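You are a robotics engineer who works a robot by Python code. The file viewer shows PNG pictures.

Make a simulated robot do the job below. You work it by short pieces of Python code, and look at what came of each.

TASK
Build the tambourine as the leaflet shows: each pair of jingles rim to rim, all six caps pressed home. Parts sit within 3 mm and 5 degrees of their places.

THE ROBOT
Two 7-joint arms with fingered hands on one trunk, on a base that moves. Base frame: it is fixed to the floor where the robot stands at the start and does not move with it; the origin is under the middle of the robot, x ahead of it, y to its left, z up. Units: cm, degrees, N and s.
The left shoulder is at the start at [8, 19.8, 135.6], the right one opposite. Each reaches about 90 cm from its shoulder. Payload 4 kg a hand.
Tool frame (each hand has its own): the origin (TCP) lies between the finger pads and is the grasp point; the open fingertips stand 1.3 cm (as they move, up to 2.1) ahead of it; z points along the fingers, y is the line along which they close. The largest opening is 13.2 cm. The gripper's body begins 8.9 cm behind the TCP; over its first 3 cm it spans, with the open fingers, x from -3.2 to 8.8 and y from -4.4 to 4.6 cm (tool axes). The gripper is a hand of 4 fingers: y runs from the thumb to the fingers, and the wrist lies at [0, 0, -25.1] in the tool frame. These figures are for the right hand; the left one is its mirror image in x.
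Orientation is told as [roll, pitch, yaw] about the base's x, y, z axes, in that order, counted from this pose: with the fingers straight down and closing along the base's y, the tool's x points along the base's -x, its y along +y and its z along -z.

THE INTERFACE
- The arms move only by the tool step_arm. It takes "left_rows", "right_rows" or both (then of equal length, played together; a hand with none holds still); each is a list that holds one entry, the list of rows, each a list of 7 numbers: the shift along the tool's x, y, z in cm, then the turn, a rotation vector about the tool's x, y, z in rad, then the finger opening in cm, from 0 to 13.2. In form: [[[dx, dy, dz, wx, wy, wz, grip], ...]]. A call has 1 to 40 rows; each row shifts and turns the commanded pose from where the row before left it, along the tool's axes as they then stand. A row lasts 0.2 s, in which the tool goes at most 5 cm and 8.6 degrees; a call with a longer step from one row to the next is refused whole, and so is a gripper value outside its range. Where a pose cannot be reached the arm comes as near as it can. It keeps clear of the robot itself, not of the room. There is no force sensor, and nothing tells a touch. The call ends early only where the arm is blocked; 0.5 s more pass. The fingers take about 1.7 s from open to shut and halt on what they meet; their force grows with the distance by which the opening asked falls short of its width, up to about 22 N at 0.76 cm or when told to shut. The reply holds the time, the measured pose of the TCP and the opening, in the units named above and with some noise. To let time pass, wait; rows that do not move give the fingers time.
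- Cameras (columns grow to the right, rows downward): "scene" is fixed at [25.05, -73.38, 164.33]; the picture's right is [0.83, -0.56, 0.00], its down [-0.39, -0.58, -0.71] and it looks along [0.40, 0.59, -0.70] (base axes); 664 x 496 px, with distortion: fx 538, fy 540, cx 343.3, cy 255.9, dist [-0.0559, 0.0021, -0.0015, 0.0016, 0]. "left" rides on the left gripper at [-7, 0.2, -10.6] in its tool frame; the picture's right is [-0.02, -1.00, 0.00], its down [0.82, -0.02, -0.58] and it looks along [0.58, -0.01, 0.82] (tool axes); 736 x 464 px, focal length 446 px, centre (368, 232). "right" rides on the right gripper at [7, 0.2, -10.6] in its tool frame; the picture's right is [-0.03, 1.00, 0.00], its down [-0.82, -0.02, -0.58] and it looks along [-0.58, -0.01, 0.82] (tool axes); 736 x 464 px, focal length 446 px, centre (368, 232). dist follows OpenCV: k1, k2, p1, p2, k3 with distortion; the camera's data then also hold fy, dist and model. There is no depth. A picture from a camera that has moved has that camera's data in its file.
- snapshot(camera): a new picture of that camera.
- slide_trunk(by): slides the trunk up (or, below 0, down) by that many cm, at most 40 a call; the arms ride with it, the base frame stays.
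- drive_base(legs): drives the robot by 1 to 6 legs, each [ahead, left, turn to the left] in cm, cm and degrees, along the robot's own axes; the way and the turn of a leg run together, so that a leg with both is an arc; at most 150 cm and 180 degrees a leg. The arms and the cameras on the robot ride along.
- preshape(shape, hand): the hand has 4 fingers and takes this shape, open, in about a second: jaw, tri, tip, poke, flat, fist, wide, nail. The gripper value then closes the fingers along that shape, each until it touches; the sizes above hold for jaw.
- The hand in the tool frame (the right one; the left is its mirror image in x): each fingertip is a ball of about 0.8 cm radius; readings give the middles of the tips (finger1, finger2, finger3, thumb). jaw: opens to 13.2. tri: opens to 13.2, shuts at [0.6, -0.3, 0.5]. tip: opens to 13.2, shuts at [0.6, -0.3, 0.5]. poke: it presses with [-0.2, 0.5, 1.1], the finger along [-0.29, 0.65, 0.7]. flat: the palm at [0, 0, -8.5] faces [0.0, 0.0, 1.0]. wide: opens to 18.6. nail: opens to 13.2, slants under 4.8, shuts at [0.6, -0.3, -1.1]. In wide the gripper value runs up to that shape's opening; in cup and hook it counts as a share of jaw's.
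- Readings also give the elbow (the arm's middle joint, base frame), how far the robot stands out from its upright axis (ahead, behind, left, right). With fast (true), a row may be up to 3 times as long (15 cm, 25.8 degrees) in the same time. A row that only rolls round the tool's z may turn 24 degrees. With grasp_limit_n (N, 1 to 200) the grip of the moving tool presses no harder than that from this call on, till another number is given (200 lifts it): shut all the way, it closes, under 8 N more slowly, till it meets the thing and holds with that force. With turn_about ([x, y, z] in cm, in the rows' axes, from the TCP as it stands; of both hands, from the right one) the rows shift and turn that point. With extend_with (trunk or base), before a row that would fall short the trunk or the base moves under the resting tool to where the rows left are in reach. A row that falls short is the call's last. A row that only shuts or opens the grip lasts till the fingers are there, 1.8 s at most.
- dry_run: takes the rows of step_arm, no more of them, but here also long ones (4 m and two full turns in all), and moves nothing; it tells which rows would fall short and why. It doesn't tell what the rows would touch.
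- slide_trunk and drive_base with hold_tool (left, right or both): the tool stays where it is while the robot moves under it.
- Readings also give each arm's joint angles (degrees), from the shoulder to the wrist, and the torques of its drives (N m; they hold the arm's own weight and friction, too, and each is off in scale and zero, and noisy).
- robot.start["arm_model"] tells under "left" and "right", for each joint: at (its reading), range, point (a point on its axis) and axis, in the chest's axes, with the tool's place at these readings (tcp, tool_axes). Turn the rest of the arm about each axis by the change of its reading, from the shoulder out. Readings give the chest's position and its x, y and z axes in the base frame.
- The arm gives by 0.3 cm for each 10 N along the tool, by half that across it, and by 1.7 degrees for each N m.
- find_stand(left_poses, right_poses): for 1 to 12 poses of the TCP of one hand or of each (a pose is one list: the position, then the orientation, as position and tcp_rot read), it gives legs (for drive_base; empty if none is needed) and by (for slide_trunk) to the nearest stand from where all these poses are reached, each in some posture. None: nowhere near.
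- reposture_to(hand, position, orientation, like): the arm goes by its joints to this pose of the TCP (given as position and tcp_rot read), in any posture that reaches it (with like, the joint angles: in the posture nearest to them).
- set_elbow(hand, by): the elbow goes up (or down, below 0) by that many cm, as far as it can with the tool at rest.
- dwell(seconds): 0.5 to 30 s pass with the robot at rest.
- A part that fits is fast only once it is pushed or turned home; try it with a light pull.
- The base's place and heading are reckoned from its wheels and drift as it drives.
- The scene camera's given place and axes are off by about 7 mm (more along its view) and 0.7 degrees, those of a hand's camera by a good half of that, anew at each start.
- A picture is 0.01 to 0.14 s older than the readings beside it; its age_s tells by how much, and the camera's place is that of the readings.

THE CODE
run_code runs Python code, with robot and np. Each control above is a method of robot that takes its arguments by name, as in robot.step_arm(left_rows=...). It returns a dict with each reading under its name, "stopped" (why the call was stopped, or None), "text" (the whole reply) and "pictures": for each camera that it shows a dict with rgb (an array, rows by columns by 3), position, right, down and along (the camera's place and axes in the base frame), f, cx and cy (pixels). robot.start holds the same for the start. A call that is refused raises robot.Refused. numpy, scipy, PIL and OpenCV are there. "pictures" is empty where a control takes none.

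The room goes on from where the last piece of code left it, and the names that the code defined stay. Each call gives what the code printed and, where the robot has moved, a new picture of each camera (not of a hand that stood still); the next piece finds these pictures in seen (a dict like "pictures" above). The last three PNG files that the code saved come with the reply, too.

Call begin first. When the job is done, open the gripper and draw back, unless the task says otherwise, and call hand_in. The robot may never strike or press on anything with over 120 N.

Request:
begin()

```text
The code runs in /workdir/runs/start0.
time_s: 0.0
left_position: [58.51, 24.6, 100.33]
left_tcp_rot: [0.1, 0.0, 0.1]
left_grip_width: 13.18
left_shape: jaw
left_fingertips: [[-1.73, 7.37, 0.52], [1.76, 7.46, 0.49], [1.86, -7.45, 0.5], [-1.8, -7.43, 0.51]]
left_joint angles: [5.4, 13.5, 57.2, 42.1, 59.9, -147.8, 144.5]
left_joint torques: [0.87, 16.39, 11.26, 4.6, 0.12, 0.04, -0.14]
left_elbow: [28.98, 21.58, 117.05]
right_position: [36.72, -12.8, 100.29]
right_tcp_rot: [-0.1, 0.0, 0.0]
right_grip_width: 13.17
right_shape: jaw
right_fingertips: [[1.8, 7.34, 0.57], [-1.86, 7.37, 0.5], [-1.82, -7.4, 0.53], [1.78, -7.39, 0.49]]
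right_joint angles: [-13.5, -50.4, 90.4, 78.1, 105.8, 163.9, 29.3]
right_joint torques: [0.06, 4.02, 10.95, 6.43, 0.04, -0.06, 0.0]
right_elbow: [8.63, -19.67, 114.16]
trunk travel left (down, up): [-76.6, 7.4]
robot x, y, heading: [0.18, -0.07, 0.0]
stands out: [68.0, 27.5, 32.9, 29.3]
chest position: [0.13, 0.04, 135.71]
chest axes: [[1.0, 0.0, -0.002], [0.0, 1.0, -0.0002], [0.002, 0.0002, 1.0]]
at 0 s; pictures: scene, right, left
```

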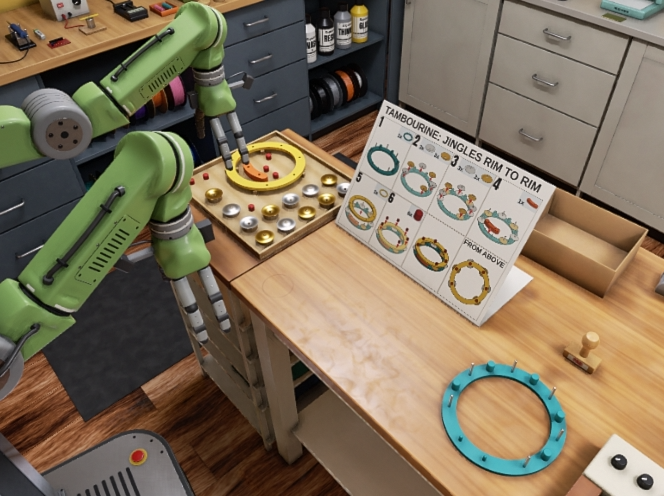

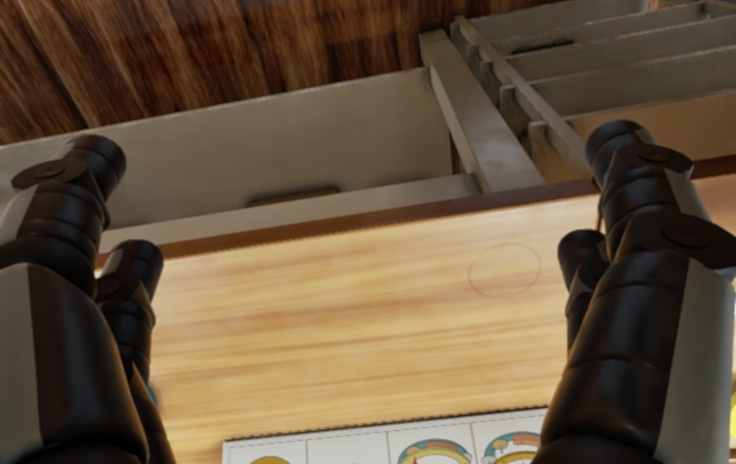

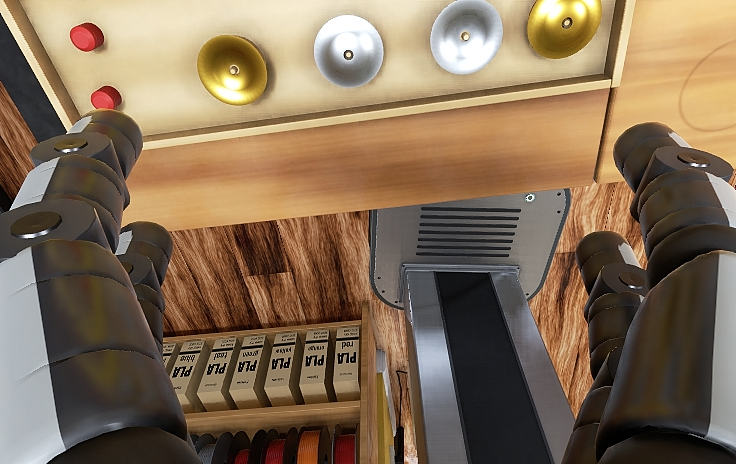

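```python
import numpy as np, cv2, json
from PIL import Image
s=robot.start
for k,v in s.items():
    if k not in('pictures','text'): print(k, v)
for c,p in s['pictures'].items():
    print(c,{k:v for k,v in p.items() if k!='rgb'})
im=s['pictures']['scene']['rgb']
Image.fromarray(im[90:335,325:565]).resize((1200,1225),Image.LANCZOS).save('a.png')
Image.fromarray(im[120:270,180:360]).resize((1260,1050),Image.LANCZOS).save('b.png')
Image.fromarray(im[320:496,420:664]).resize((1220,880),Image.LANCZOS).save('c.png')
```

```text
stopped None
time_s 0.0
left_position [58.51, 24.6, 100.33]
left_tcp_rot [0.1, 0.0, 0.1]
left_grip_width 13.18
left_shape jaw
left_fingertips [[-1.73, 7.37, 0.52], [1.76, 7.46, 0.49], [1.86, -7.45, 0.5], [-1.8, -7.43, 0.51]]
left_joint angles [5.4, 13.5, 57.2, 42.1, 59.9, -147.8, 144.5]
left_joint torques [0.87, 16.39, 11.26, 4.6, 0.12, 0.04, -0.14]
left_elbow [28.98, 21.58, 117.05]
right_position [36.72, -12.8, 100.29]
right_tcp_rot [-0.1, 0.0, 0.0]
right_grip_width 13.17
right_shape jaw
right_fingertips [[1.8, 7.34, 0.57], [-1.86, 7.37, 0.5], [-1.82, -7.4, 0.53], [1.78, -7.39, 0.49]]
right_joint angles [-13.5, -50.4, 90.4, 78.1, 105.8, 163.9, 29.3]
right_joint torques [0.06, 4.02, 10.95, 6.43, 0.04, -0.06, 0.0]
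right_elbow [8.63, -19.67, 114.16]
trunk travel left (down, up) [-76.6, 7.4]
robot x, y, heading [0.18, -0.07, 0.0]
stands out [68.0, 27.5, 32.9, 29.3]
chest position [0.13, 0.04, 135.71]
chest axes [[1.0, 0.0, -0.002], [0.0, 1.0, -0.0002], [0.002, 0.0002, 1.0]]
arm_model {'left': {'at': [5.43, 13.48, 57.21, 42.05, 59.93, -147.79, 144.5], 'range': [[-107.0, 107.0], [-66.0, 124.0], [-26.0, 95.0], [2.0, 147.0], [-164.0, 164.0], [-164.0, 164.0], [-172.0, 172.0]], 'point': [[7.71, 19.72, 10.04], [7.73, 19.72, 0.03], [11.66, 20.1, -16.29], [28.63, 21.71, -18.41], [38.98, 22.69, -17.94], [58.01, 24.5, -9.88], [58.04, 24.51, -16.88]], 'axis': [[-0.002, -0.0002, 1.0], [0.0946, -0.9955, 0.0], [0.0946, -0.9955, 0.0], [0.0946, -0.9955, 0.0], [-0.9173, -0.0871, -0.3884], [-0.7076, -0.5031, 0.4962], [-0.0044, -0.0017, 1.0]], 'slides': [False, False, False, False, False, False, False], 'tcp': [58.12, 24.54, -35.01], 'tool_axes': [[-1.0, 0.0008, -0.0044], [0.0008, 1.0, 0.0017], [0.0044, 0.0017, -1.0]]}, 'right': {'at': [-13.48, -50.4, 90.45, 78.08, 105.8, 163.88, 29.3], 'range': [[-107.0, 107.0], [-66.0, 124.0], [-26.0, 95.0], [2.0, 147.0], [-164.0, 164.0], [-164.0, 164.0], [-172.0, 172.0]], 'point': [[7.71, -19.79, 10.03], [7.73, -19.78, 0.02], [-4.83, -22.8, -10.71], [8.38, -19.63, -21.22], [18.4, -17.23, -19.77], [36.18, -12.97, -9.96], [36.2, -12.96, -16.96]], 'axis': [[0.002, 0.0002, -1.0], [0.2331, -0.9724, 0.0002], [0.2331, -0.9724, 0.0002], [0.2331, -0.9724, 0.0002], [0.8567, 0.2055, 0.4731], [0.7569, 0.4238, -0.4975], [0.0033, 0.0005, -1.0]], 'slides': [False, False, False, False, False, False, False], 'tcp': [36.26, -12.96, -35.09], 'tool_axes': [[-1.0, 0.0002, -0.0033], [0.0002, 1.0, 0.0005], [0.0033, 0.0005, -1.0]]}}
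scene {'position': array([ 25.05, -73.38, 164.33]), 'right': array([ 0.8268, -0.5624,  0.    ]), 'down': array([-0.3933, -0.5783, -0.7148]), 'along': array([ 0.402 ,  0.591 , -0.6994]), 'f': 538.0, 'cx': 343.3, 'cy': 255.9, 'fy': 540.0, 'dist': array([-0.0559,  0.0021, -0.0015,  0.0016,  0.    ]), 'model': 'radial', 'age_s': 0.041}
right {'position': array([ 29.71, -12.8 , 111.02]), 'right': array([2.450e-02, 9.997e-01, 1.000e-04]), 'down': array([ 0.8169, -0.0201,  0.5765]), 'along': array([ 0.5763, -0.014 , -0.8171]), 'f': 445.5, 'cx': 368.0, 'cy': 232.0, 'age_s': 0.04}
left {'position': array([ 65.37,  24.61, 110.99]), 'right': array([ 2.430e-02, -9.997e-01, -6.000e-04]), 'down': array([-0.816 , -0.0202,  0.5777]), 'along': array([-0.5776, -0.0136, -0.8163]), 'f': 445.5, 'cx': 368.0, 'cy': 232.0, 'age_s': 0.037}
at 0 s; pictures: a.png, b.png, c.png
```

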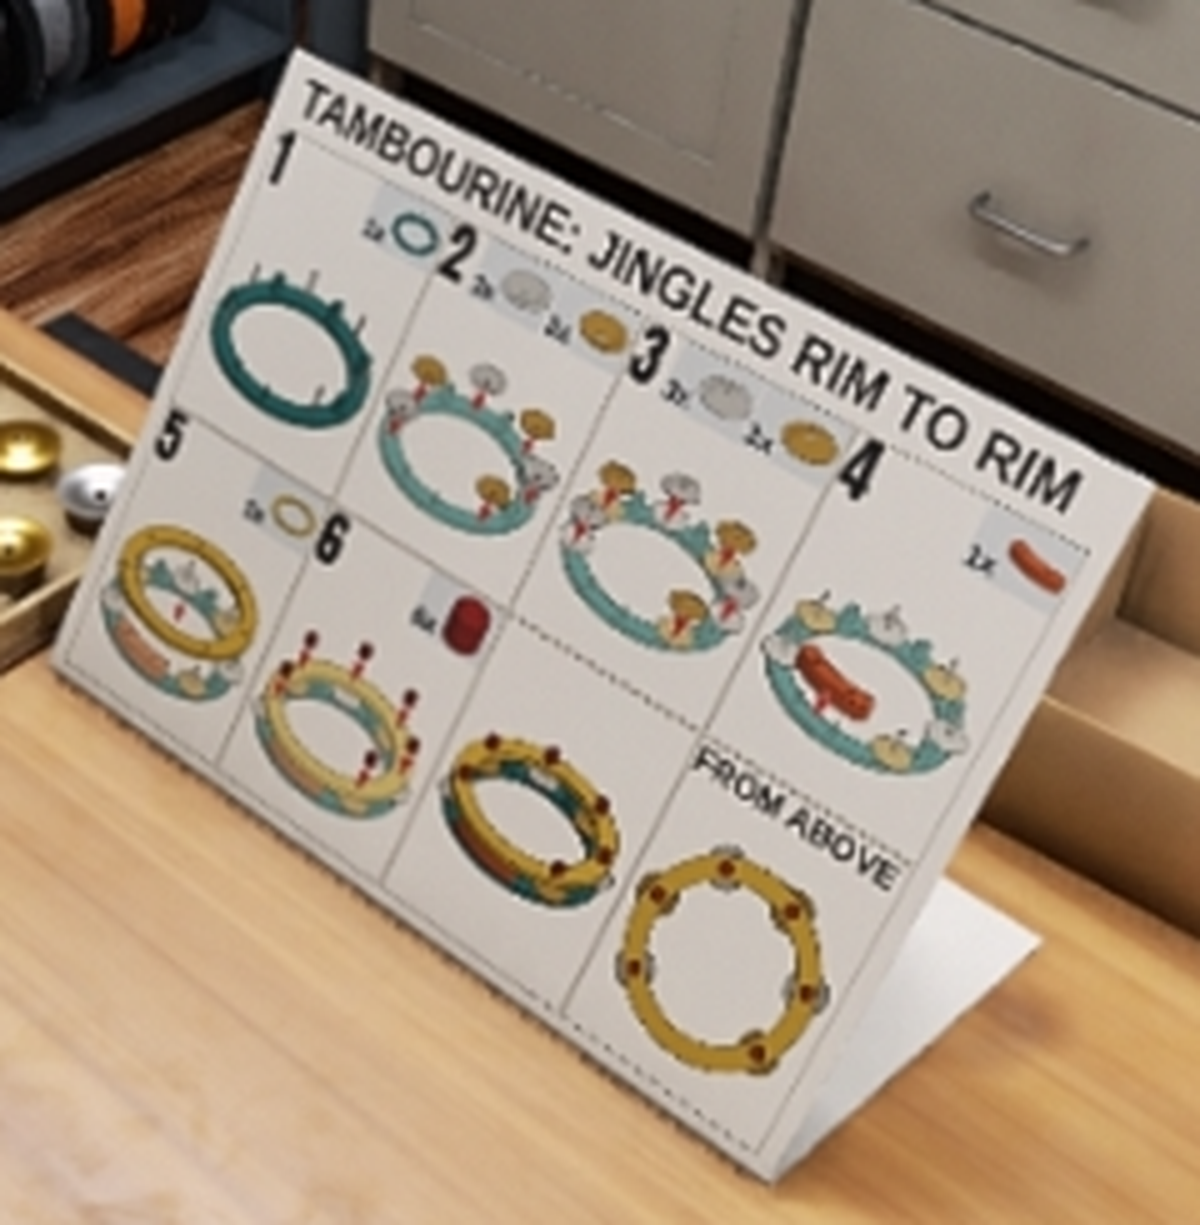

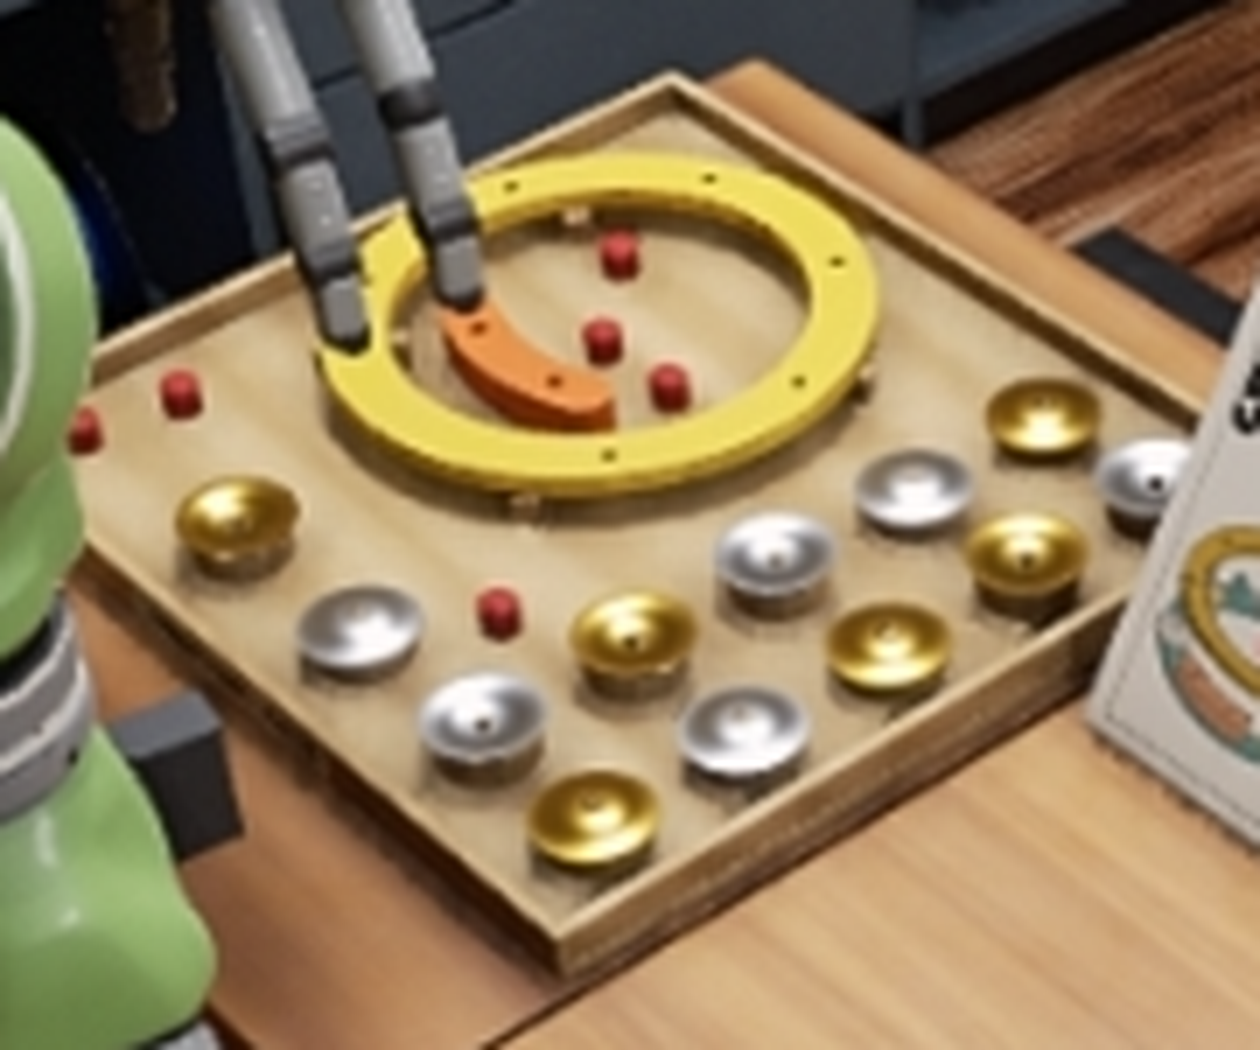

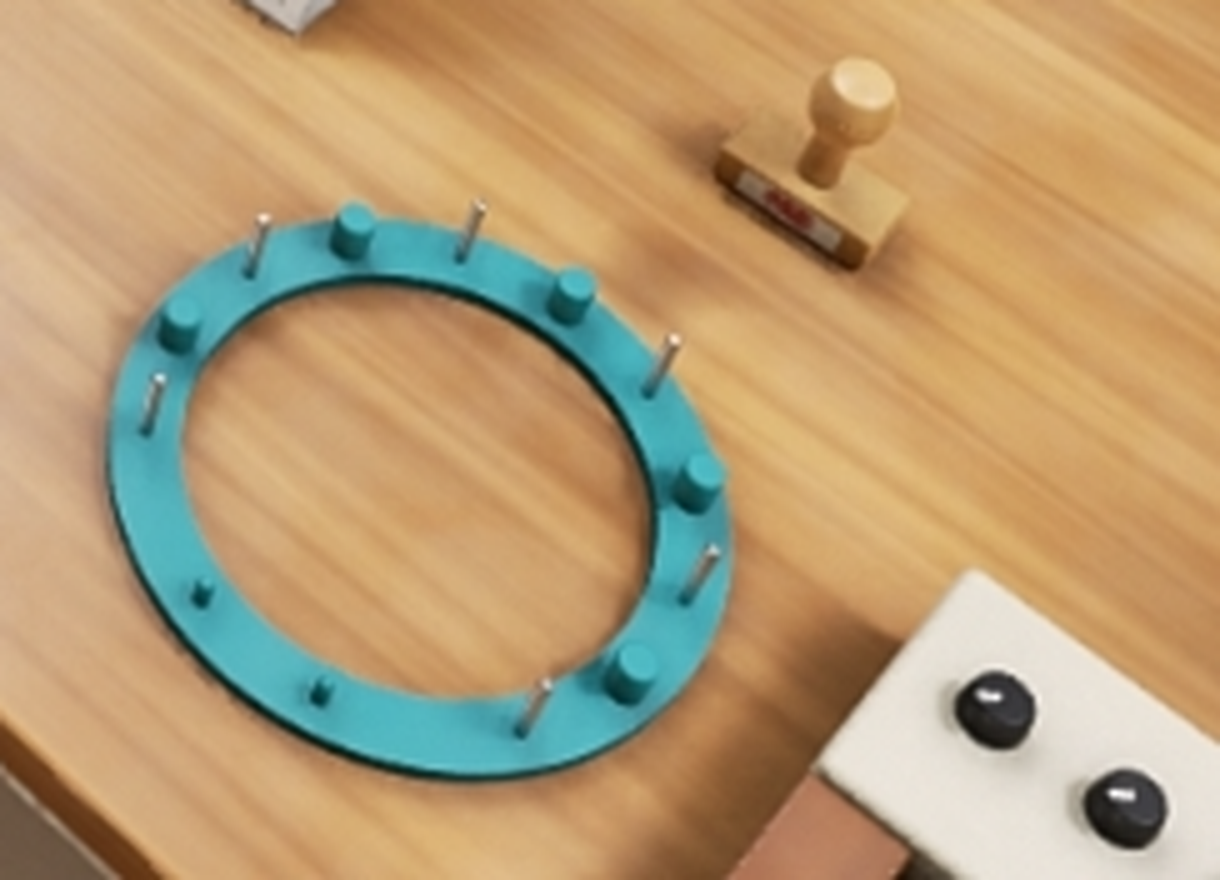

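```python
from scipy.spatial.transform import Rotation as Rot
R0=np.diag([-1.,1,-1])
def rpy2R(r): return Rot.from_euler('xyz',r,degrees=True).as_matrix()@R0
def R2rpy(R): return Rot.from_matrix(R@R0.T).as_euler('xyz',degrees=True)
def ray(p,uv):
    u,v=uv
    x=(u-p['cx'])/p['f']; y=(v-p['cy'])/p.get('fy',p['f'])
    if 'dist' in p:
        K=np.array([[p['f'],0,p['cx']],[0,p['fy'],p['cy']],[0,0,1]])
        x,y=cv2.undistortPoints(np.array([[[u,v]]],float),K,np.array(p['dist'])).ravel()
    d=np.array(p['along'])+x*np.array(p['right'])+y*np.array(p['down'])
    return np.array(p['position'],float),d/np.linalg.norm(d)
def onz(p,uv,z):
    o,d=ray(p,uv); return o+d*(z-o[2])/d[2]
def proj(p,X):
    X=np.atleast_2d(np.array(X,float))-p['position']
    z=X@p['along']; x=X@p['right']/z; y=X@p['down']/z
    if 'dist' in p:
        k1,k2,p1,p2,k3=p['dist']; r2=x*x+y*y; f=1+k1*r2+k2*r2*r2+k3*r2**3
        x,y=x*f+2*p1*x*y+p2*(r2+2*x*x), y*f+p1*(r2+2*y*y)+2*p2*x*y
    return np.stack([p['cx']+p['f']*x,p['cy']+p.get('fy',p['f'])*y],-1).squeeze()
def tri(obs):
    A=np.zeros((3,3));b=np.zeros(3)
    for p,uv in obs:
        o,d=ray(p,uv);M=np.eye(3)-np.outer(d,d);A+=M;b+=M@o
    X=np.linalg.solve(A,b)
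    return X,[float(np.linalg.norm(proj(p,X)-uv)) for p,uv in obs]
np.set_printoptions(precision=2,suppress=True,linewidth=150)
P0=s['pictures']
def sb(x,y): return (180+x/7,120+y/7)
for a,b in [((233,70),sb(238,520)),((348,54),sb(360,625)),((466,36),sb(483,720)),((567,22),sb(594,805)),((86,37),sb(181,388))]:
    print(tri([(P0['left'],a),(P0['scene'],b)]))
for z in (78,80,82):
    print(z,[onz(P0['scene'],uv,z) for uv in [(504,419),(231,285),(480,325),(335,224),(583,357),(615,435),(276,131),(260,258),(190,196)]])
```

```text
(array([57.68, 32.65, 82.13]), [7.684669519564709, 1.9433861449704861])
(array([58.8 , 25.43, 81.62]), [9.621981074045944, 2.3853492260061047])
(array([60.  , 18.27, 81.73]), [9.127303793679836, 2.1418970087160374])
(array([60.98, 12.31, 81.78]), [10.714930334289361, 2.378328360434864])
(array([59.33, 41.24, 82.1 ]), [6.960041536002012, 1.6450113534677837])
78 [array([ 75.01, -50.35,  78.  ]), array([49.32,  5.87, 78.  ]), array([ 86.39, -32.67,  78.  ]), array([79.23,  9.88, 78.  ]), array([ 97.41, -49.85,  78.  ]), array([ 88.69, -63.73,  78.  ]), array([88.05, 55.39, 78.  ]), array([58.51,  9.73, 78.  ]), array([54.12, 40.39, 78.  ])]
80 [array([ 73.86, -50.88,  80.  ]), array([48.75,  4.03, 80.  ]), array([ 84.97, -33.61,  80.  ]), array([77.98,  7.96, 80.  ]), array([ 95.73, -50.39,  80.  ]), array([ 87.22, -63.95,  80.  ]), array([86.59, 52.41, 80.  ]), array([57.74,  7.8 , 80.  ]), array([53.45, 37.75, 80.  ])]
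82 [array([ 72.7 , -51.42,  82.  ]), array([48.19,  2.19, 82.  ]), array([ 83.55, -34.55,  82.  ]), array([76.72,  6.03, 82.  ]), array([ 94.05, -50.94,  82.  ]), array([ 85.75, -64.17,  82.  ]), array([85.13, 49.42, 82.  ]), array([56.96,  5.88, 82.  ]), array([52.78, 35.12, 82.  ])]
at 0 s; pictures: none, as the robot has not moved
```

```python
ST={'r':s}
GR={'left':13.2,'right':13.2}
def upd(r):
    ST['r']=r
    if r.get('stopped'): print('STOPPED:',r['stopped'])
    return r
def pose(h):
    r=ST['r']; return np.array(r[h+'_position'],float),rpy2R(r[h+'_tcp_rot'])
def mkrows(p0,Ra,p1,Rb,g,step=4.0,ang=7.0,nmin=1):
    rv=Rot.from_matrix(Ra.T@Rb).as_rotvec()
    n=int(max(nmin,np.ceil(np.linalg.norm(p1-p0)/step),np.ceil(np.degrees(np.linalg.norm(rv))/ang)))
    rows=[];R=Ra.copy()
    for i in range(n):
        d=R.T@((p1-p0)/n)
        rows.append([*map(float,d),*map(float,rv/n),float(g)])
        R=R@Rot.from_rotvec(rv/n).as_matrix()
    return rows
def asR(o): 
    o=np.array(o,float); return o if o.shape==(3,3) else rpy2R(o)
def path(h,wps,g=None,step=4.0,ang=7.0):
    p,R=pose(h); rows=[]
    g=GR[h] if g is None else g
    for w in wps:
        p1=np.array(w[0],float); R1=R if len(w)<2 or w[1] is None else asR(w[1])
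        rows+=mkrows(p,R,p1,R1,g,step,ang); p,R=p1,R1
    return rows
def play(h,rows,**kw):
    for i in range(0,len(rows),40):
        r=upd(robot.step_arm(**{h+'_rows':[rows[i:i+40]]},**kw))
        if r.get('stopped'): break
    GR[h]=rows[-1][6]
    return r
def move(h,p,o=None,g=None,step=4.0,ang=7.0,**kw):
    r=play(h,path(h,[(p,o)],g,step,ang),**kw); return r
def show(h):
    r=ST['r']; print(h,r[h+'_position'],r[h+'_tcp_rot'],'grip',r[h+'_grip_width'],'j',r[h+'_joint angles'],'t',r['time_s'])
def dry(h,wps):
    rows=path(h,wps,step=400,ang=170)
    return robot.dry_run(**{h+'_rows':[rows]})['text']
def snap(c):
    r=robot.snapshot(camera=c); 
    if 'left_position' in r: ST['r']=r
    return r['pictures'][c]
def crop(p,box,sc,name):
    im=p['rgb'] if isinstance(p,dict) else p
    x0,y0,x1,y1=[int(v) for v in box]
    I=Image.fromarray(im).crop((x0,y0,x1,y1)); I.resize((int(I.width*sc),int(I.height*sc)),Image.BICUBIC).save(name)
print(dry('left',[((64,26,112),(0,-30,0))]))
print(dry('left',[((64,26,112),(0,30,0))]))
print(rpy2R((0,30,0)))
r=robot.snapshot(camera='left'); print(r['text']); print(r.keys())
```

```text
every row is in reach
left fingertips at the last pose, as now bent (base frame): [[65.7, 33.3, 112.6], [62.6, 33.4, 110.8], [62.6, 18.6, 110.8], [65.7, 18.5, 112.6]]
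left hand would fall short: row 1 (row 1: the arm is stretched; short by 3.0 cm and 7.0 degrees; no clear posture reaches the last pose from here; it does with the base 42.4 cm ahead and -42.4 to the left; it does with the tool turned by [18.0, -21.0, -11.0] degrees about the base axes; with extend_with the robot looks for a place from which the rows are in reach)
left fingertips at the last pose, as now bent (base frame): [[65.2, 33.3, 110.8], [62.1, 33.4, 112.6], [62.1, 18.6, 112.6], [65.2, 18.5, 110.8]]
[[-0.87  0.   -0.5 ]
 [ 0.    1.    0.  ]
 [ 0.5   0.   -0.87]]
taken
dict_keys(['stopped', 'text', 'taken', 'pictures'])
at 0 s; pictures: scene
```

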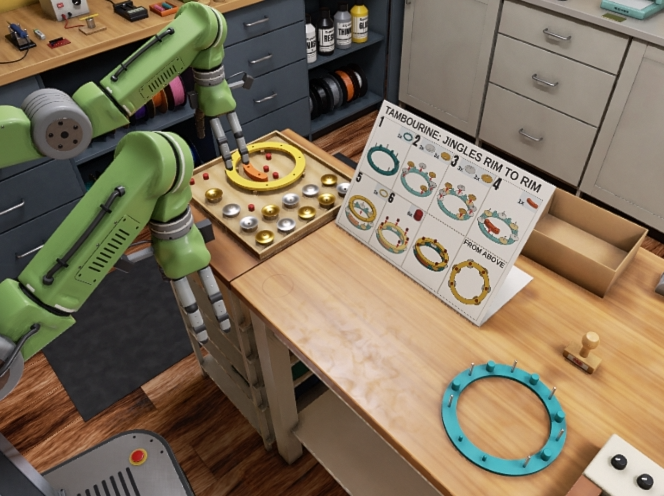

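```python
print(dry('left',[((72,28,112),(0,-35,0))]))
r=move('left',(72,28,112),(0,-35,0)); show('left'); print(r['pictures'].keys())
```

```text
every row is in reach
left fingertips at the last pose, as now bent (base frame): [[73.7, 35.3, 112.8], [70.7, 35.3, 110.7], [70.7, 20.5, 110.7], [73.6, 20.5, 112.8]]
left [72.03, 28.18, 112.16] [-0.2, -34.9, 0.0] grip 13.18 j [9.7, 21.9, 47.9, 56.6, 42.3, -111.9, 118.7] t 2.3
dict_keys([])
at 2 s; pictures: scene, left
```

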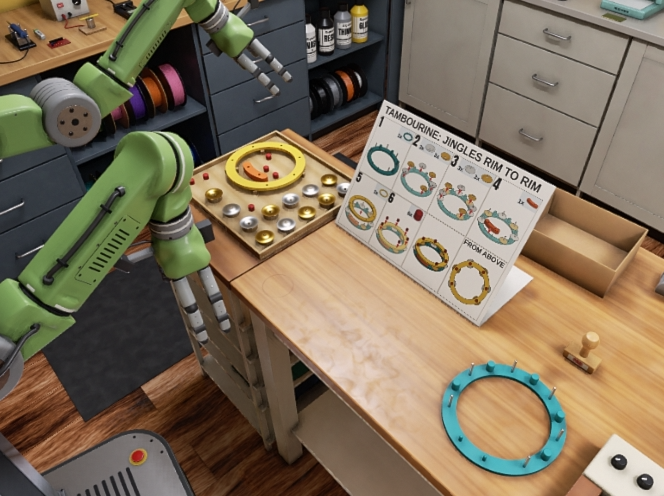

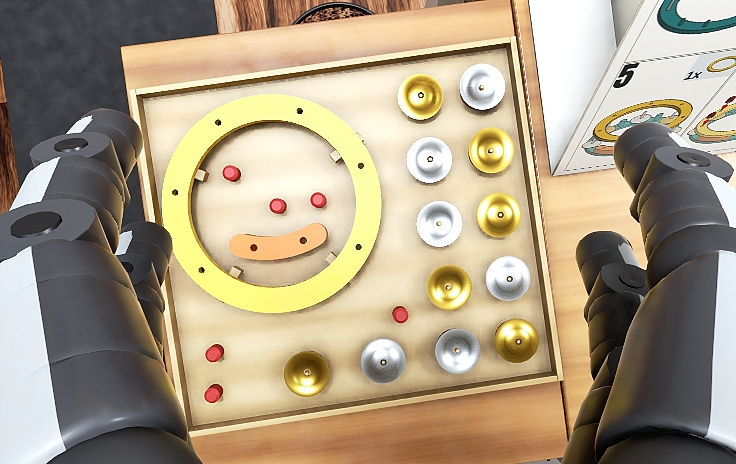

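```python
import pickle
V={}
def keep(name,c):
    p=snap(c); p=dict(p); p['tcp']=pose(c) if c!='scene' else None; V[name]=p; return p
keep('t0','left')
crop(V['t0'],(380,40,560,400),4,'a.png')
r=move('left',(62,18,100),(0,-50,0)); keep('t1','left'); show('left')
Image.fromarray(V['t1']['rgb']).save('b.png')
print(dry('left',[((58,0,105),(0,-80,-25)),((58,-10,108),(0,-90,-15))]))
```

```text
left [62.28, 18.06, 99.59] [0.4, -50.2, -0.3] grip 13.18 j [-2.9, -16.5, 42.2, 90.5, 19.4, -77.9, 114.7] t 4.0
left hand would fall short: row 2 (row 2: the arm would meet the other arm; short by 1.2 cm and 2.0 degrees; the last pose is in reach with the trunk moved by -10.0 cm; with extend_with the robot looks for a place from which the rows are in reach)
left fingertips at the last pose, as now bent (base frame): [[60.0, -3.2, 110.2], [60.0, -3.2, 106.6], [56.2, -17.5, 106.6], [56.2, -17.5, 110.2]]
at 4 s; pictures: scene, left, a.png, b.png
```

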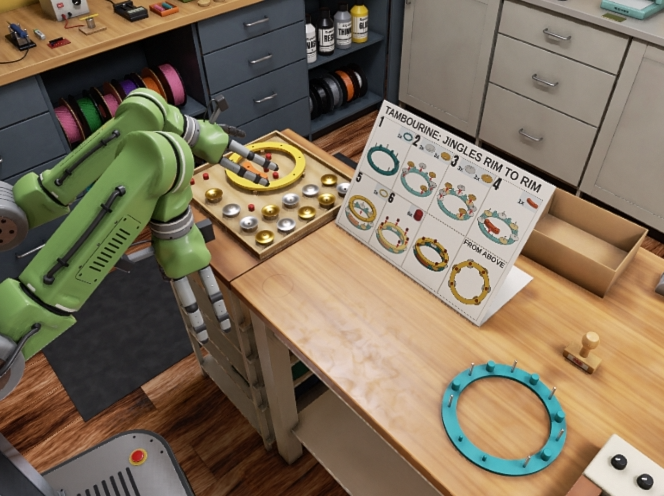

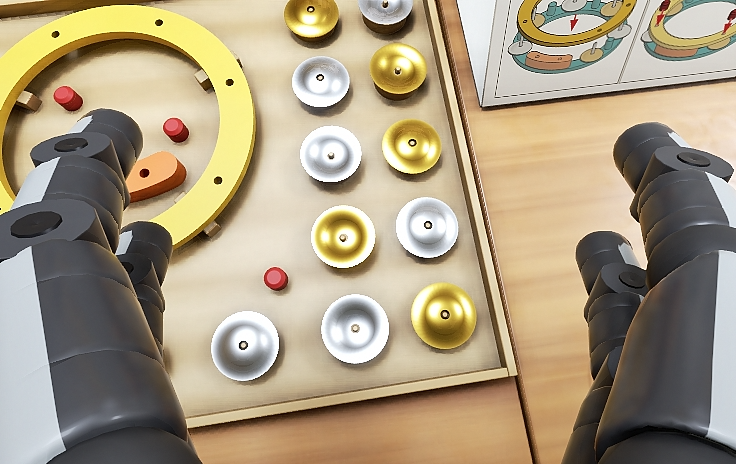

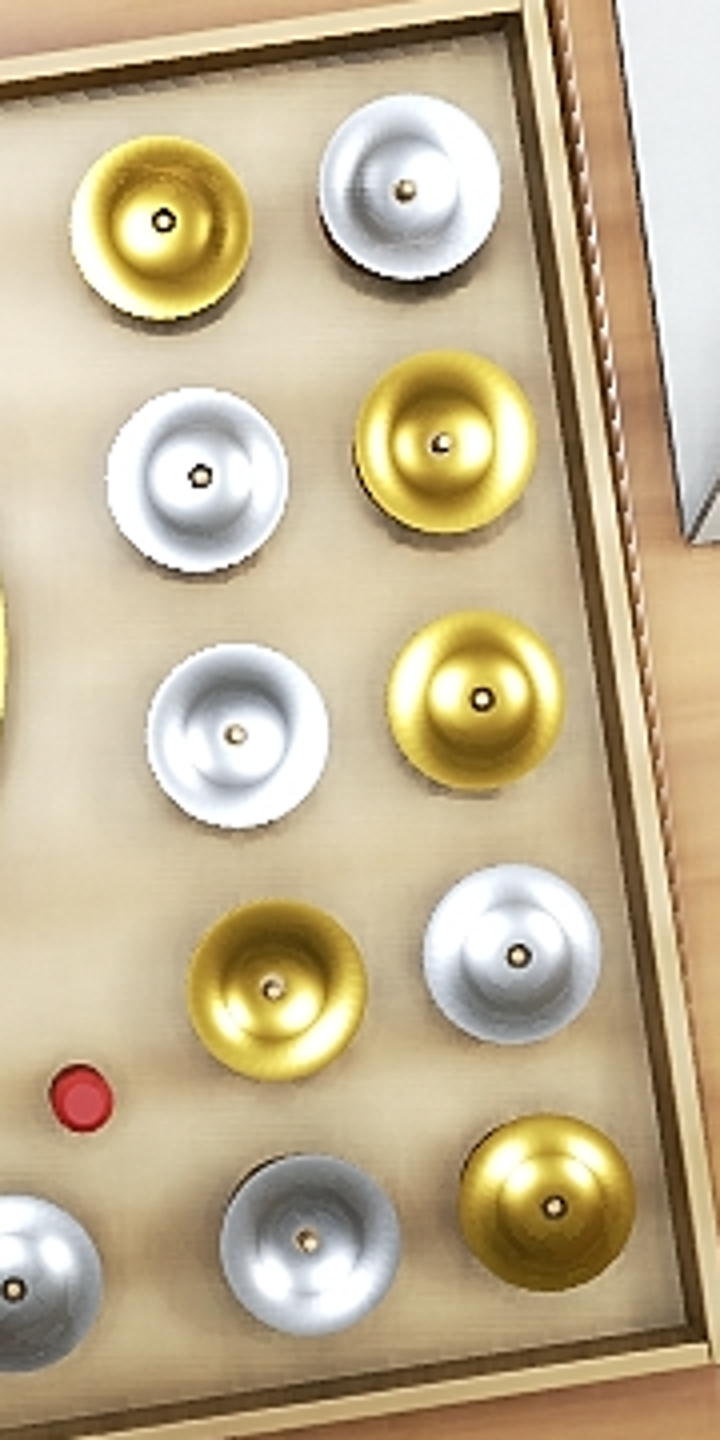

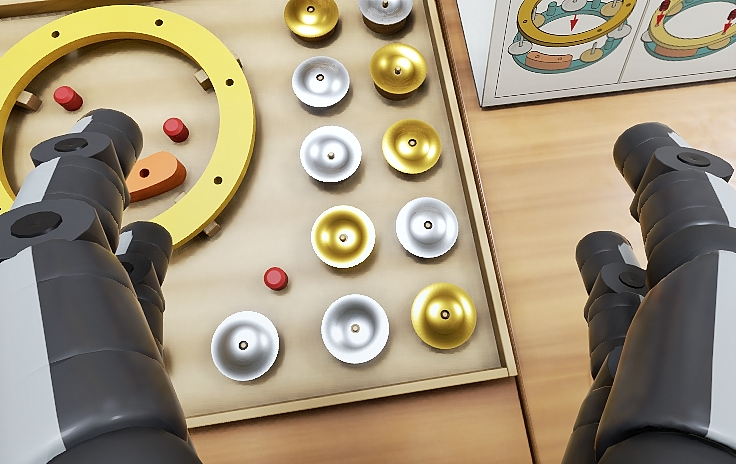

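```python
L=[]
for i in range(8):
    r=upd(robot.step_arm(left_rows=[[[0,0,0,0,0,0,13.2]]],right_rows=[[[0,0,0,0,0,0,13.2]]]))
    L.append(r['left_position']+r['left_tcp_rot']+r['right_position']+r['right_tcp_rot']+r['robot x, y, heading']+r['chest position'])
print(np.array(L)); print(r['text'])
for i in range(4):
    p=snap('left'); print(p['position'],np.round(p['along'],4).tolist(),np.round(p['right'],4).tolist())
```

```text
[[ 62.09  18.2   99.61   0.4  -50.2   -0.3   36.67 -12.8  100.33  -0.1    0.1    0.     0.18  -0.07   0.     0.13   0.01 135.23]
 [ 62.1   18.2   99.6    0.4  -50.2   -0.3   36.68 -12.8  100.33  -0.1    0.1    0.     0.18  -0.07   0.     0.13   0.02 135.23]
 [ 62.11  18.2   99.6    0.4  -50.2   -0.3   36.69 -12.8  100.33  -0.1    0.1    0.     0.18  -0.07   0.     0.13   0.02 135.23]
 [ 62.1   18.2   99.6    0.4  -50.2   -0.3   36.68 -12.8  100.33  -0.1    0.1    0.     0.18  -0.07   0.     0.13   0.02 135.23]
 [ 62.1   18.2   99.6    0.4  -50.2   -0.3   36.68 -12.8  100.33  -0.1    0.1    0.     0.18  -0.07   0.     0.13   0.02 135.23]
 [ 62.1   18.2   99.6    0.4  -50.2   -0.3   36.68 -12.8  100.33  -0.1    0.1    0.     0.18  -0.07   0.     0.13   0.02 135.23]
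 [ 62.1   18.2   99.6    0.4  -50.2   -0.3   36.68 -12.8  100.33  -0.1    0.1    0.     0.18  -0.07   0.     0.13   0.02 135.23]
 [ 62.1   18.2   99.6    0.4  -50.2   -0.3   36.68 -12.8  100.33  -0.1    0.1    0.     0.18  -0.07   0.     0.13   0.02 135.23]]
time_s: 7.0
left_position: [62.1, 18.2, 99.6]
left_tcp_rot: [0.4, -50.2, -0.3]
left_grip_width: 13.18
left_shape: jaw
left_fingertips: [[-1.73, 7.37, 0.52], [1.76, 7.46, 0.49], [1.86, -7.45, 0.5], [-1.8, -7.43, 0.51]]
left_joint angles: [-2.8, -16.5, 42.3, 90.5, 19.5, -78.0, 114.6]
left_joint torques: [0.88, 9.64, 9.89, 5.56, 0.07, 0.68, -0.05]
left_elbow: [13.82, 19.48, 105.56]
right_position: [36.68, -12.8, 100.33]
right_tcp_rot: [-0.1, 0.1, 0.0]
right_grip_width: 13.17
right_shape: jaw
right_fingertips: [[1.8, 7.34, 0.57], [-1.86, 7.37, 0.5], [-1.82, -7.4, 0.53], [1.78, -7.39, 0.49]]
right_joint angles: [-13.5, -51.0, 92.1, 77.0, 105.3, 164.4, 28.8]
right_joint torques: [0.14, 4.18, 11.05, 6.47, 0.03, -0.07, 0.01]
right_elbow: [8.86, -19.43, 114.38]
left joints allow a turn about the tool's z of: [280.0, -60.0]
right joints allow a turn about the tool's z of: [140.0, -210.0]
trunk travel left (down, up): [-76.6, 7.4]
robot x, y, heading: [0.18, -0.07, 0.0]
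stands out: [65.0, 27.5, 27.5, 29.3]
chest position: [0.13, 0.02, 135.23]
chest axes: [[1.0, 0.0, -0.0013], [0.0, 1.0, -0.0001], [0.0013, 0.0001, 1.0]]
[ 58.26  18.23 111.75] [0.257, -0.0111, -0.9664] [0.0145, -0.9998, 0.0153]
[ 58.26  18.23 111.75] [0.257, -0.0111, -0.9664] [0.0145, -0.9998, 0.0153]
[ 58.26  18.23 111.75] [0.257, -0.0111, -0.9664] [0.0145, -0.9998, 0.0153]
[ 58.26  18.23 111.75] [0.257, -0.0111, -0.9664] [0.0145, -0.9998, 0.0153]
at 7 s; pictures: scene
```

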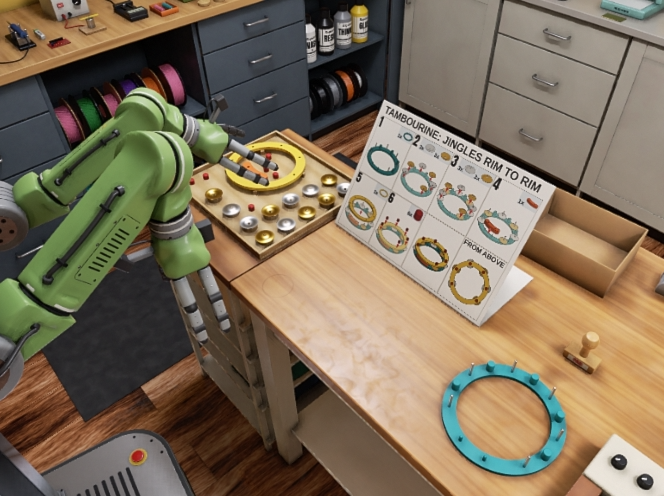

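```python
def redblobs(im,amin=30):
    f=im.astype(int); m=((f[...,0]-f[...,1]>70)&(f[...,0]-f[...,2]>60)&(f[...,1]<120)&(abs(f[...,1]-f[...,2])<30)).astype(np.uint8)
    n,lab,st,c=cv2.connectedComponentsWithStats(m)
    return [(c[i],st[i,4]) for i in range(1,n) if st[i,4]>amin]
def capat(p,uv): 
    b=redblobs(p['rgb']); return min(b,key=lambda t:np.linalg.norm(t[0]-uv))[0]
for d in [(1,0,0),(-1,0,0),(0,1,0),(0,-1,0),(0,0,-1),(0,0,1),(0,-3,0),(0,3,0),(0,0.1,0),(0,-0.1,0)]:
    robot.step_arm(left_rows=[[[*d,0,0,0,13.2]]])
    r=upd(robot.step_arm(left_rows=[[[-d[0],-d[1],-d[2],0,0,0,13.2]]]))
    p=snap('left'); uv=capat(p,(276,279))
    r2=upd(robot.dwell(seconds=0.6)); p2=snap('left'); uv2=capat(p2,(276,279))
    print(d,r['left_position'],r['left_tcp_rot'],uv,onz(p,uv,81.5),'|',r2['left_position'],r2['left_tcp_rot'],uv2,onz(p2,uv2,81.5))
```

```text
(1, 0, 0) [62.1, 17.99, 99.81] [0.5, -50.1, -0.4] [275.31 277.05] [63.2  24.17 81.5 ] | [62.08, 17.97, 99.83] [0.6, -50.2, -0.4] [274.36 276.54] [63.2  24.21 81.5 ]
(-1, 0, 0) [61.82, 18.01, 99.82] [0.3, -50.1, -0.3] [276.67 274.51] [63.08 24.07 81.5 ] | [61.85, 18.01, 99.81] [0.4, -50.1, -0.3] [276.09 274.23] [63.11 24.1  81.5 ]
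(0, 1, 0) [61.81, 17.79, 99.77] [0.4, -50.1, -0.3] [273.64 273.12] [63.07 24.11 81.5 ] | [61.81, 17.81, 99.78] [0.4, -50.1, -0.3] [273.66 273.3 ] [63.07 24.12 81.5 ]
(0, -1, 0) [61.81, 17.78, 99.91] [0.4, -50.2, -0.3] [272.19 272.86] [63.06 24.14 81.5 ] | [61.81, 17.78, 99.9] [0.3, -50.2, -0.4] [271.43 271.95] [63.11 24.2  81.5 ]
(0, 0, -1) [61.84, 17.72, 100.18] [0.4, -50.2, -0.4] [271.04 273.13] [63.23 24.34 81.5 ] | [61.85, 17.79, 100.08] [0.5, -50.2, -0.4] [272.67 274.11] [63.05 24.02 81.5 ]
(0, 0, 1) [61.99, 17.93, 99.89] [0.4, -50.2, -0.4] [274.65 275.63] [63.02 24.07 81.5 ] | [61.89, 17.93, 99.94] [0.5, -50.2, -0.4] [273.83 274.12] [63.06 24.13 81.5 ]
(0, -3, 0) [61.97, 18.02, 99.7] [0.5, -50.2, -0.4] [274.9  275.26] [63.02 24.14 81.5 ] | [61.92, 18.0, 99.73] [0.5, -50.2, -0.4] [274.79 274.71] [63.03 24.15 81.5 ]
(0, 3, 0) [62.01, 17.68, 99.96] [0.5, -50.1, -0.3] [270.87 274.81] [63.06 24.17 81.5 ] | [62.02, 17.83, 99.62] [0.4, -50.1, -0.3] [271.16 275.57] [63.07 24.14 81.5 ]
(0, 0.1, 0) [62.0, 17.79, 99.75] [0.4, -50.1, -0.3] [272.67 275.86] [62.97 23.96 81.5 ] | [61.88, 17.8, 99.82] [0.4, -50.1, -0.3] [272.16 275.14] [62.99 23.98 81.5 ]
(0, -0.1, 0) [61.88, 17.85, 99.86] [0.4, -50.1, -0.4] [271.61 274.16] [63.08 24.03 81.5 ] | [61.88, 17.84, 99.86] [0.5, -50.1, -0.4] [271.7  274.43] [63.07 24.02 81.5 ]
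at 27 s; pictures: scene, left
```

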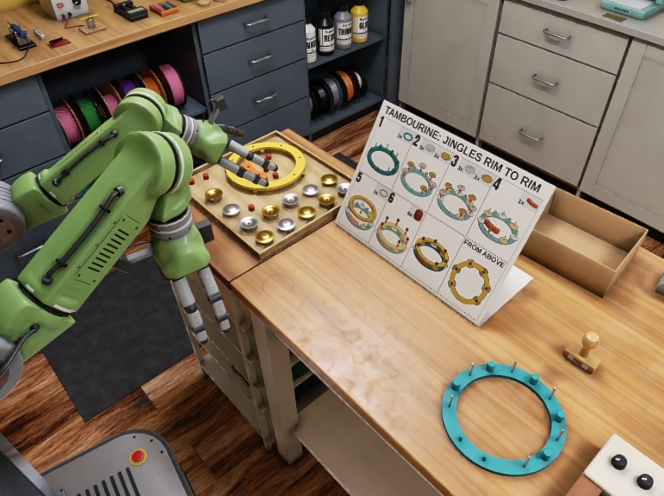

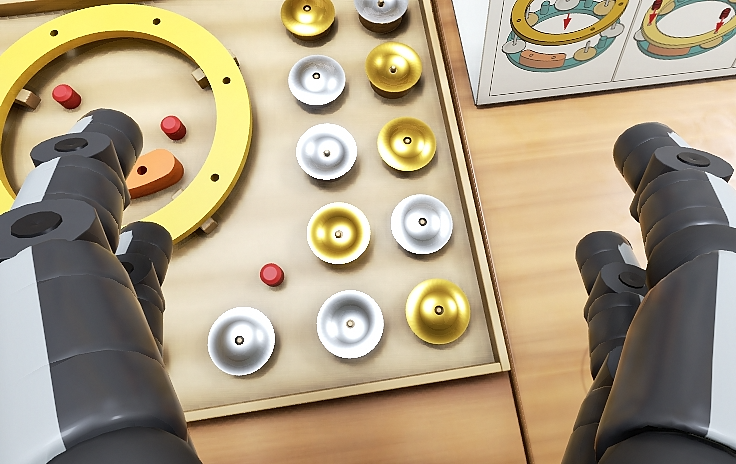

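```python
CMD={'left':[np.array([61.92,17.85,99.85]),rpy2R((0.45,-50.15,-0.35))],'right':[np.array([36.7,-12.8,100.3]),rpy2R((0,0,0))]}
def sync(h): CMD[h]=list(pose(h))
def path(h,wps,g=None,step=4.0,ang=7.0):
    p,R=CMD[h]; rows=[]
    g=GR[h] if g is None else g
    for w in wps:
        p1=np.array(w[0],float); R1=R if len(w)<2 or w[1] is None else asR(w[1])
        rows+=mkrows(p,R,p1,R1,g,step,ang); p,R=p1,R1
    return rows
def apply_rows(h,rows):
    p,R=CMD[h]; p=p.copy()
    for w in rows:
        p=p+R@np.array(w[:3]); R=R@Rot.from_rotvec(w[3:6]).as_matrix()
    CMD[h]=[p,R]; GR[h]=rows[-1][6]
def err(h):
    p,R=pose(h); return p-CMD[h][0], np.degrees(Rot.from_matrix(R@CMD[h][1].T).as_rotvec())
class Halt(Exception): pass
def play(h,rows,**kw):
    for i in range(0,len(rows),40):
        r=upd(robot.step_arm(**{h+'_rows':[rows[i:i+40]]},**kw))
        apply_rows(h,rows[i:i+40])
        e,a=err(h)
        if r.get('stopped') or np.linalg.norm(e)>1.5 or np.linalg.norm(a)>4:
            print(r['text']); sync(h); raise Halt(str(r.get('stopped'))+str(e)+str(a))
    return r
def show(h):
    r=ST['r']; e,a=err(h); print(h,r[h+'_position'],r[h+'_tcp_rot'],'err',e,a,'grip',r[h+'_grip_width'],'j',r[h+'_joint angles'],'t',r['time_s'])
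print(dry('right',[((45,-45,105),(0,-10,0)),((62,-50,100),(0,0,0))]))
```

```text
right hand would fall short: row 1, 2 (row 1: the arm would meet the robot's body; short by 22.6 cm and 7.0 degrees; another posture of the arm reaches the last pose; with extend_with the robot looks for a place from which the rows are in reach)
right fingertips at the last pose, as now bent (base frame): [[60.0, -42.7, 99.6], [63.6, -42.7, 99.6], [63.6, -57.5, 99.6], [60.0, -57.5, 99.6]]
at 27 s; pictures: scene
```

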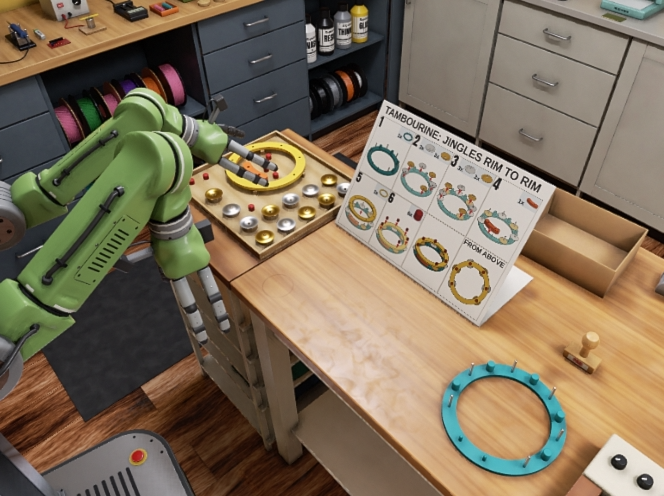

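```python
def dry(h,wps):
    rows=path(h,wps,step=400,ang=170)
    return robot.dry_run(**{h+'_rows':[rows]})['text'].split('\n')[0]
print(dry('right',[((50,-20,102),(0,0,0)),((58,-50,102),(0,0,0))]))
print(dry('right',[((50,-20,102),(0,0,0)),((62,-50,102),(0,-15,-20))]))
for poses in ([[58,33,84,0,0,0],[83,14,84,0,0,0],[83,-50,84,0,0,0],[74,-60,84,0,0,0]],[[58,33,84,0,0,0],[83,14,84,0,0,0],[83,-50,84,0,-20,0],[74,-60,84,0,-20,0]]):
    print(robot.find_stand(left_poses=poses)['text']); print(robot.find_stand(right_poses=poses)['text'])
print(robot.find_stand(left_poses=[[83,-50,84,0,0,0],[74,-60,84,0,0,0],[64,-50,84,0,0,0],[74,-40,84,0,0,0]])['text'])
print(robot.find_stand(left_poses=[[58,33,84,0,0,0],[83,14,84,0,0,0],[61,12,84,0,0,0],[80,40,84,0,0,0]])['text'])
```

```text
every row is in reach
every row is in reach
legs: [[30.0, -37.5, 0.0], [0.0, 0.0, -15.0]]
by: -20.0
legs: None
by: None
legs: [[22.5, -30.0, 0.0], [0.0, 0.0, -30.0]]
by: -20.0
legs: [[15.0, 0.0, 0.0], [0.0, 0.0, 30.0]]
by: -30.0
legs: [[30.0, -52.5, 0.0]]
by: -10.0
legs: [[15.0, 7.5, 0.0], [0.0, 0.0, -30.0]]
by: -10.0
at 27 s; pictures: scene
```

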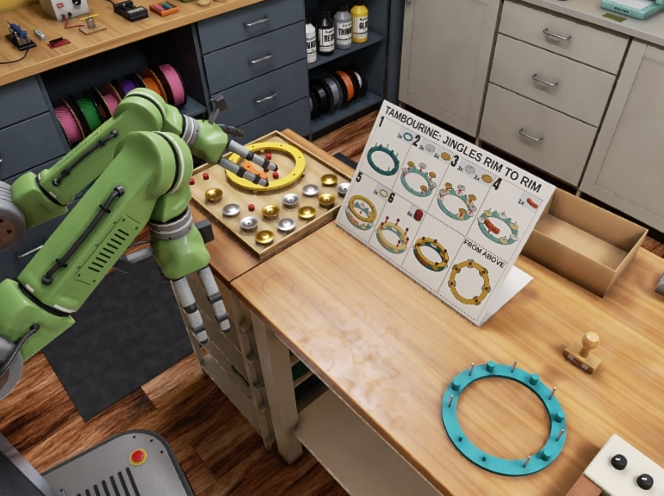

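```python
play('right',path('right',[((50,-20,102),(0,0,0)),((64,-50,102),(0,0,-10))])); show('right')
keep('r0','right')
print(dry('left',[((58,5,104),(0,-80,-10)),((62,-13,100),(0,-100,5))]))
play('left',path('left',[((58,5,104),(0,-80,-10)),((62,-13,100),(0,-100,5))])); show('left')
keep('leaf0','left')
```

```text
right [63.76, -50.44, 102.17] [0.3, 0.1, -10.0] err [-0.24 -0.44  0.17] [ 0.31  0.05 -0.  ] grip 13.17 j [28.9, 67.5, 9.7, 17.1, 141.7, 115.8, 32.5] t 29.6
left hand would fall short: row 2 (row 2: joint 7 at its end (1 is at the shoulder); short by 10.9 cm and 14.0 degrees; another posture of the arm reaches the last pose; with extend_with the robot looks for a place from which the rows are in reach)
time_s: 32.4
left_position: [59.76, -2.84, 102.57]
left_tcp_rot: [24.5, -88.2, -28.6]
left_grip_width: 13.18
left_shape: jaw
left_fingertips: [[-1.73, 7.37, 0.52], [1.76, 7.46, 0.49], [1.86, -7.45, 0.5], [-1.8, -7.43, 0.51]]
left_joint angles: [-38.1, -7.9, 13.4, 94.0, -63.2, -41.6, 171.5]
left_joint torques: [0.83, 9.4, 8.21, 5.72, -0.53, 0.2, -0.13]
left_elbow: [10.3, 17.99, 102.0]
left hand out of reach, approached as far as the arm can: row 8 (row 8: joint 7 at its end (1 is at the shoulder); short by 3.3 cm and 4.0 degrees)
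right_position: [63.8, -50.36, 102.25]
right_tcp_rot: [0.2, -0.2, -10.0]
right_grip_width: 13.17
right_shape: jaw
right_fingertips: [[1.8, 7.34, 0.57], [-1.86, 7.37, 0.5], [-1.82, -7.4, 0.53], [1.78, -7.39, 0.49]]
right_joint angles: [28.8, 66.9, 11.0, 17.2, 141.2, 116.5, 32.2]
right_joint torques: [0.28, 21.3, 12.49, 6.92, 0.09, -0.15, 0.04]
right_elbow: [36.52, -35.84, 128.62]
left joints allow a turn about the tool's z of: [360.0, 0.0]
trunk travel left (down, up): [-76.6, 7.4]
robot x, y, heading: [0.18, -0.07, 0.0]
stands out: [69.6, 27.5, 29.1, 59.0]
chest position: [0.35, -0.09, 135.13]
chest axes: [[1.0, 0.0, -0.0025], [0.0, 1.0, 0.0013], [0.0025, -0.0013, 1.0]]
Traceback (most recent call last):
  File "code10", line 5, in <module>
    play('left',path('left',[((58,5,104),(0,-80,-10)),((62,-13,100),(0,-100,5))])); show('left')
    ~~~~^^^^^^^^^^^^^^^^^^^^^^^^^^^^^^^^^^^^^^^^^^^^^^^^^^^^^^^^^^^^^^^^^^^^^^^^^^
  File "code8", line 25, in play
    print(r['text']); sync(h); raise Halt(str(r.get('stopped'))+str(e)+str(a))
                               ^^^^^^^^^^^^^^^^^^^^^^^^^^^^^^^^^^^^^^^^^^^^^^^
Halt: None[-2.24 10.16  2.57][ 0.65 11.66 -9.  ]
at 32 s; pictures: scene, right, left
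```

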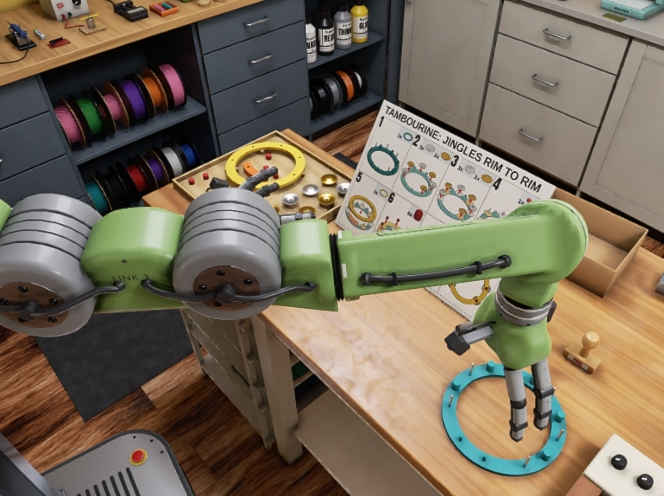

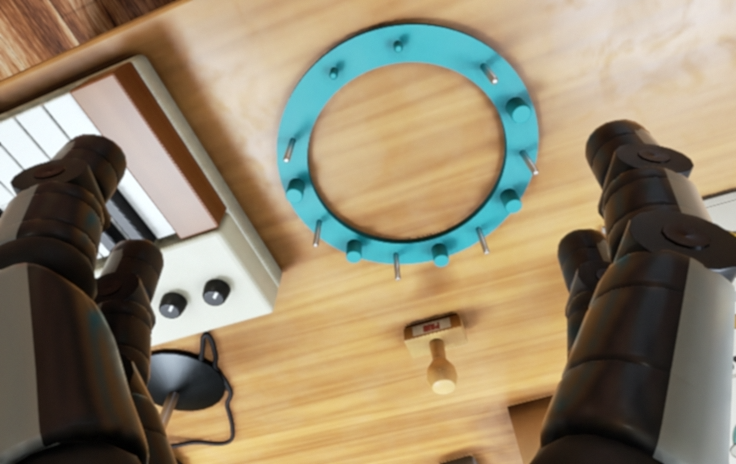

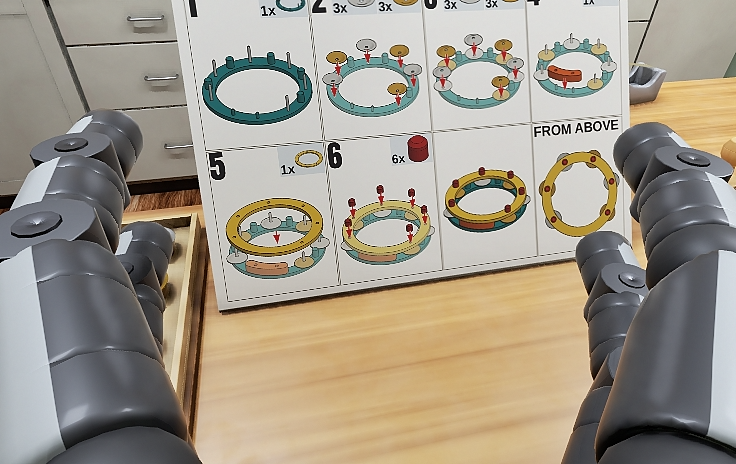

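```python
def go(h,wps,g=None,step=4.0,ang=7.0,check=True,**kw):
    rows=path(h,wps,g,step,ang)
    if check:
        rr=rows if len(rows)<=40 else path(h,wps,g,400,170)
        t=robot.dry_run(**{h+'_rows':[rr]})['text']
        if not t.startswith('every row'): raise Halt('dry: '+t)
    return play(h,rows,**kw)
go('left',[((66,-1,110),(0,-88,-12))]); show('left')
p=keep('leaf1','left')
crop(p,(130,0,640,330),2.8,'a.png')
```

```text
left [65.98, -0.67, 109.99] [-11.3, -88.2, 0.0] err [-0.02  0.33 -0.01] [-0.39 -0.16  0.71] grip 13.18 j [-24.9, -8.8, 28.2, 90.6, -25.5, -29.6, 128.7] t 33.5
at 33 s; pictures: scene, left, a.png
```

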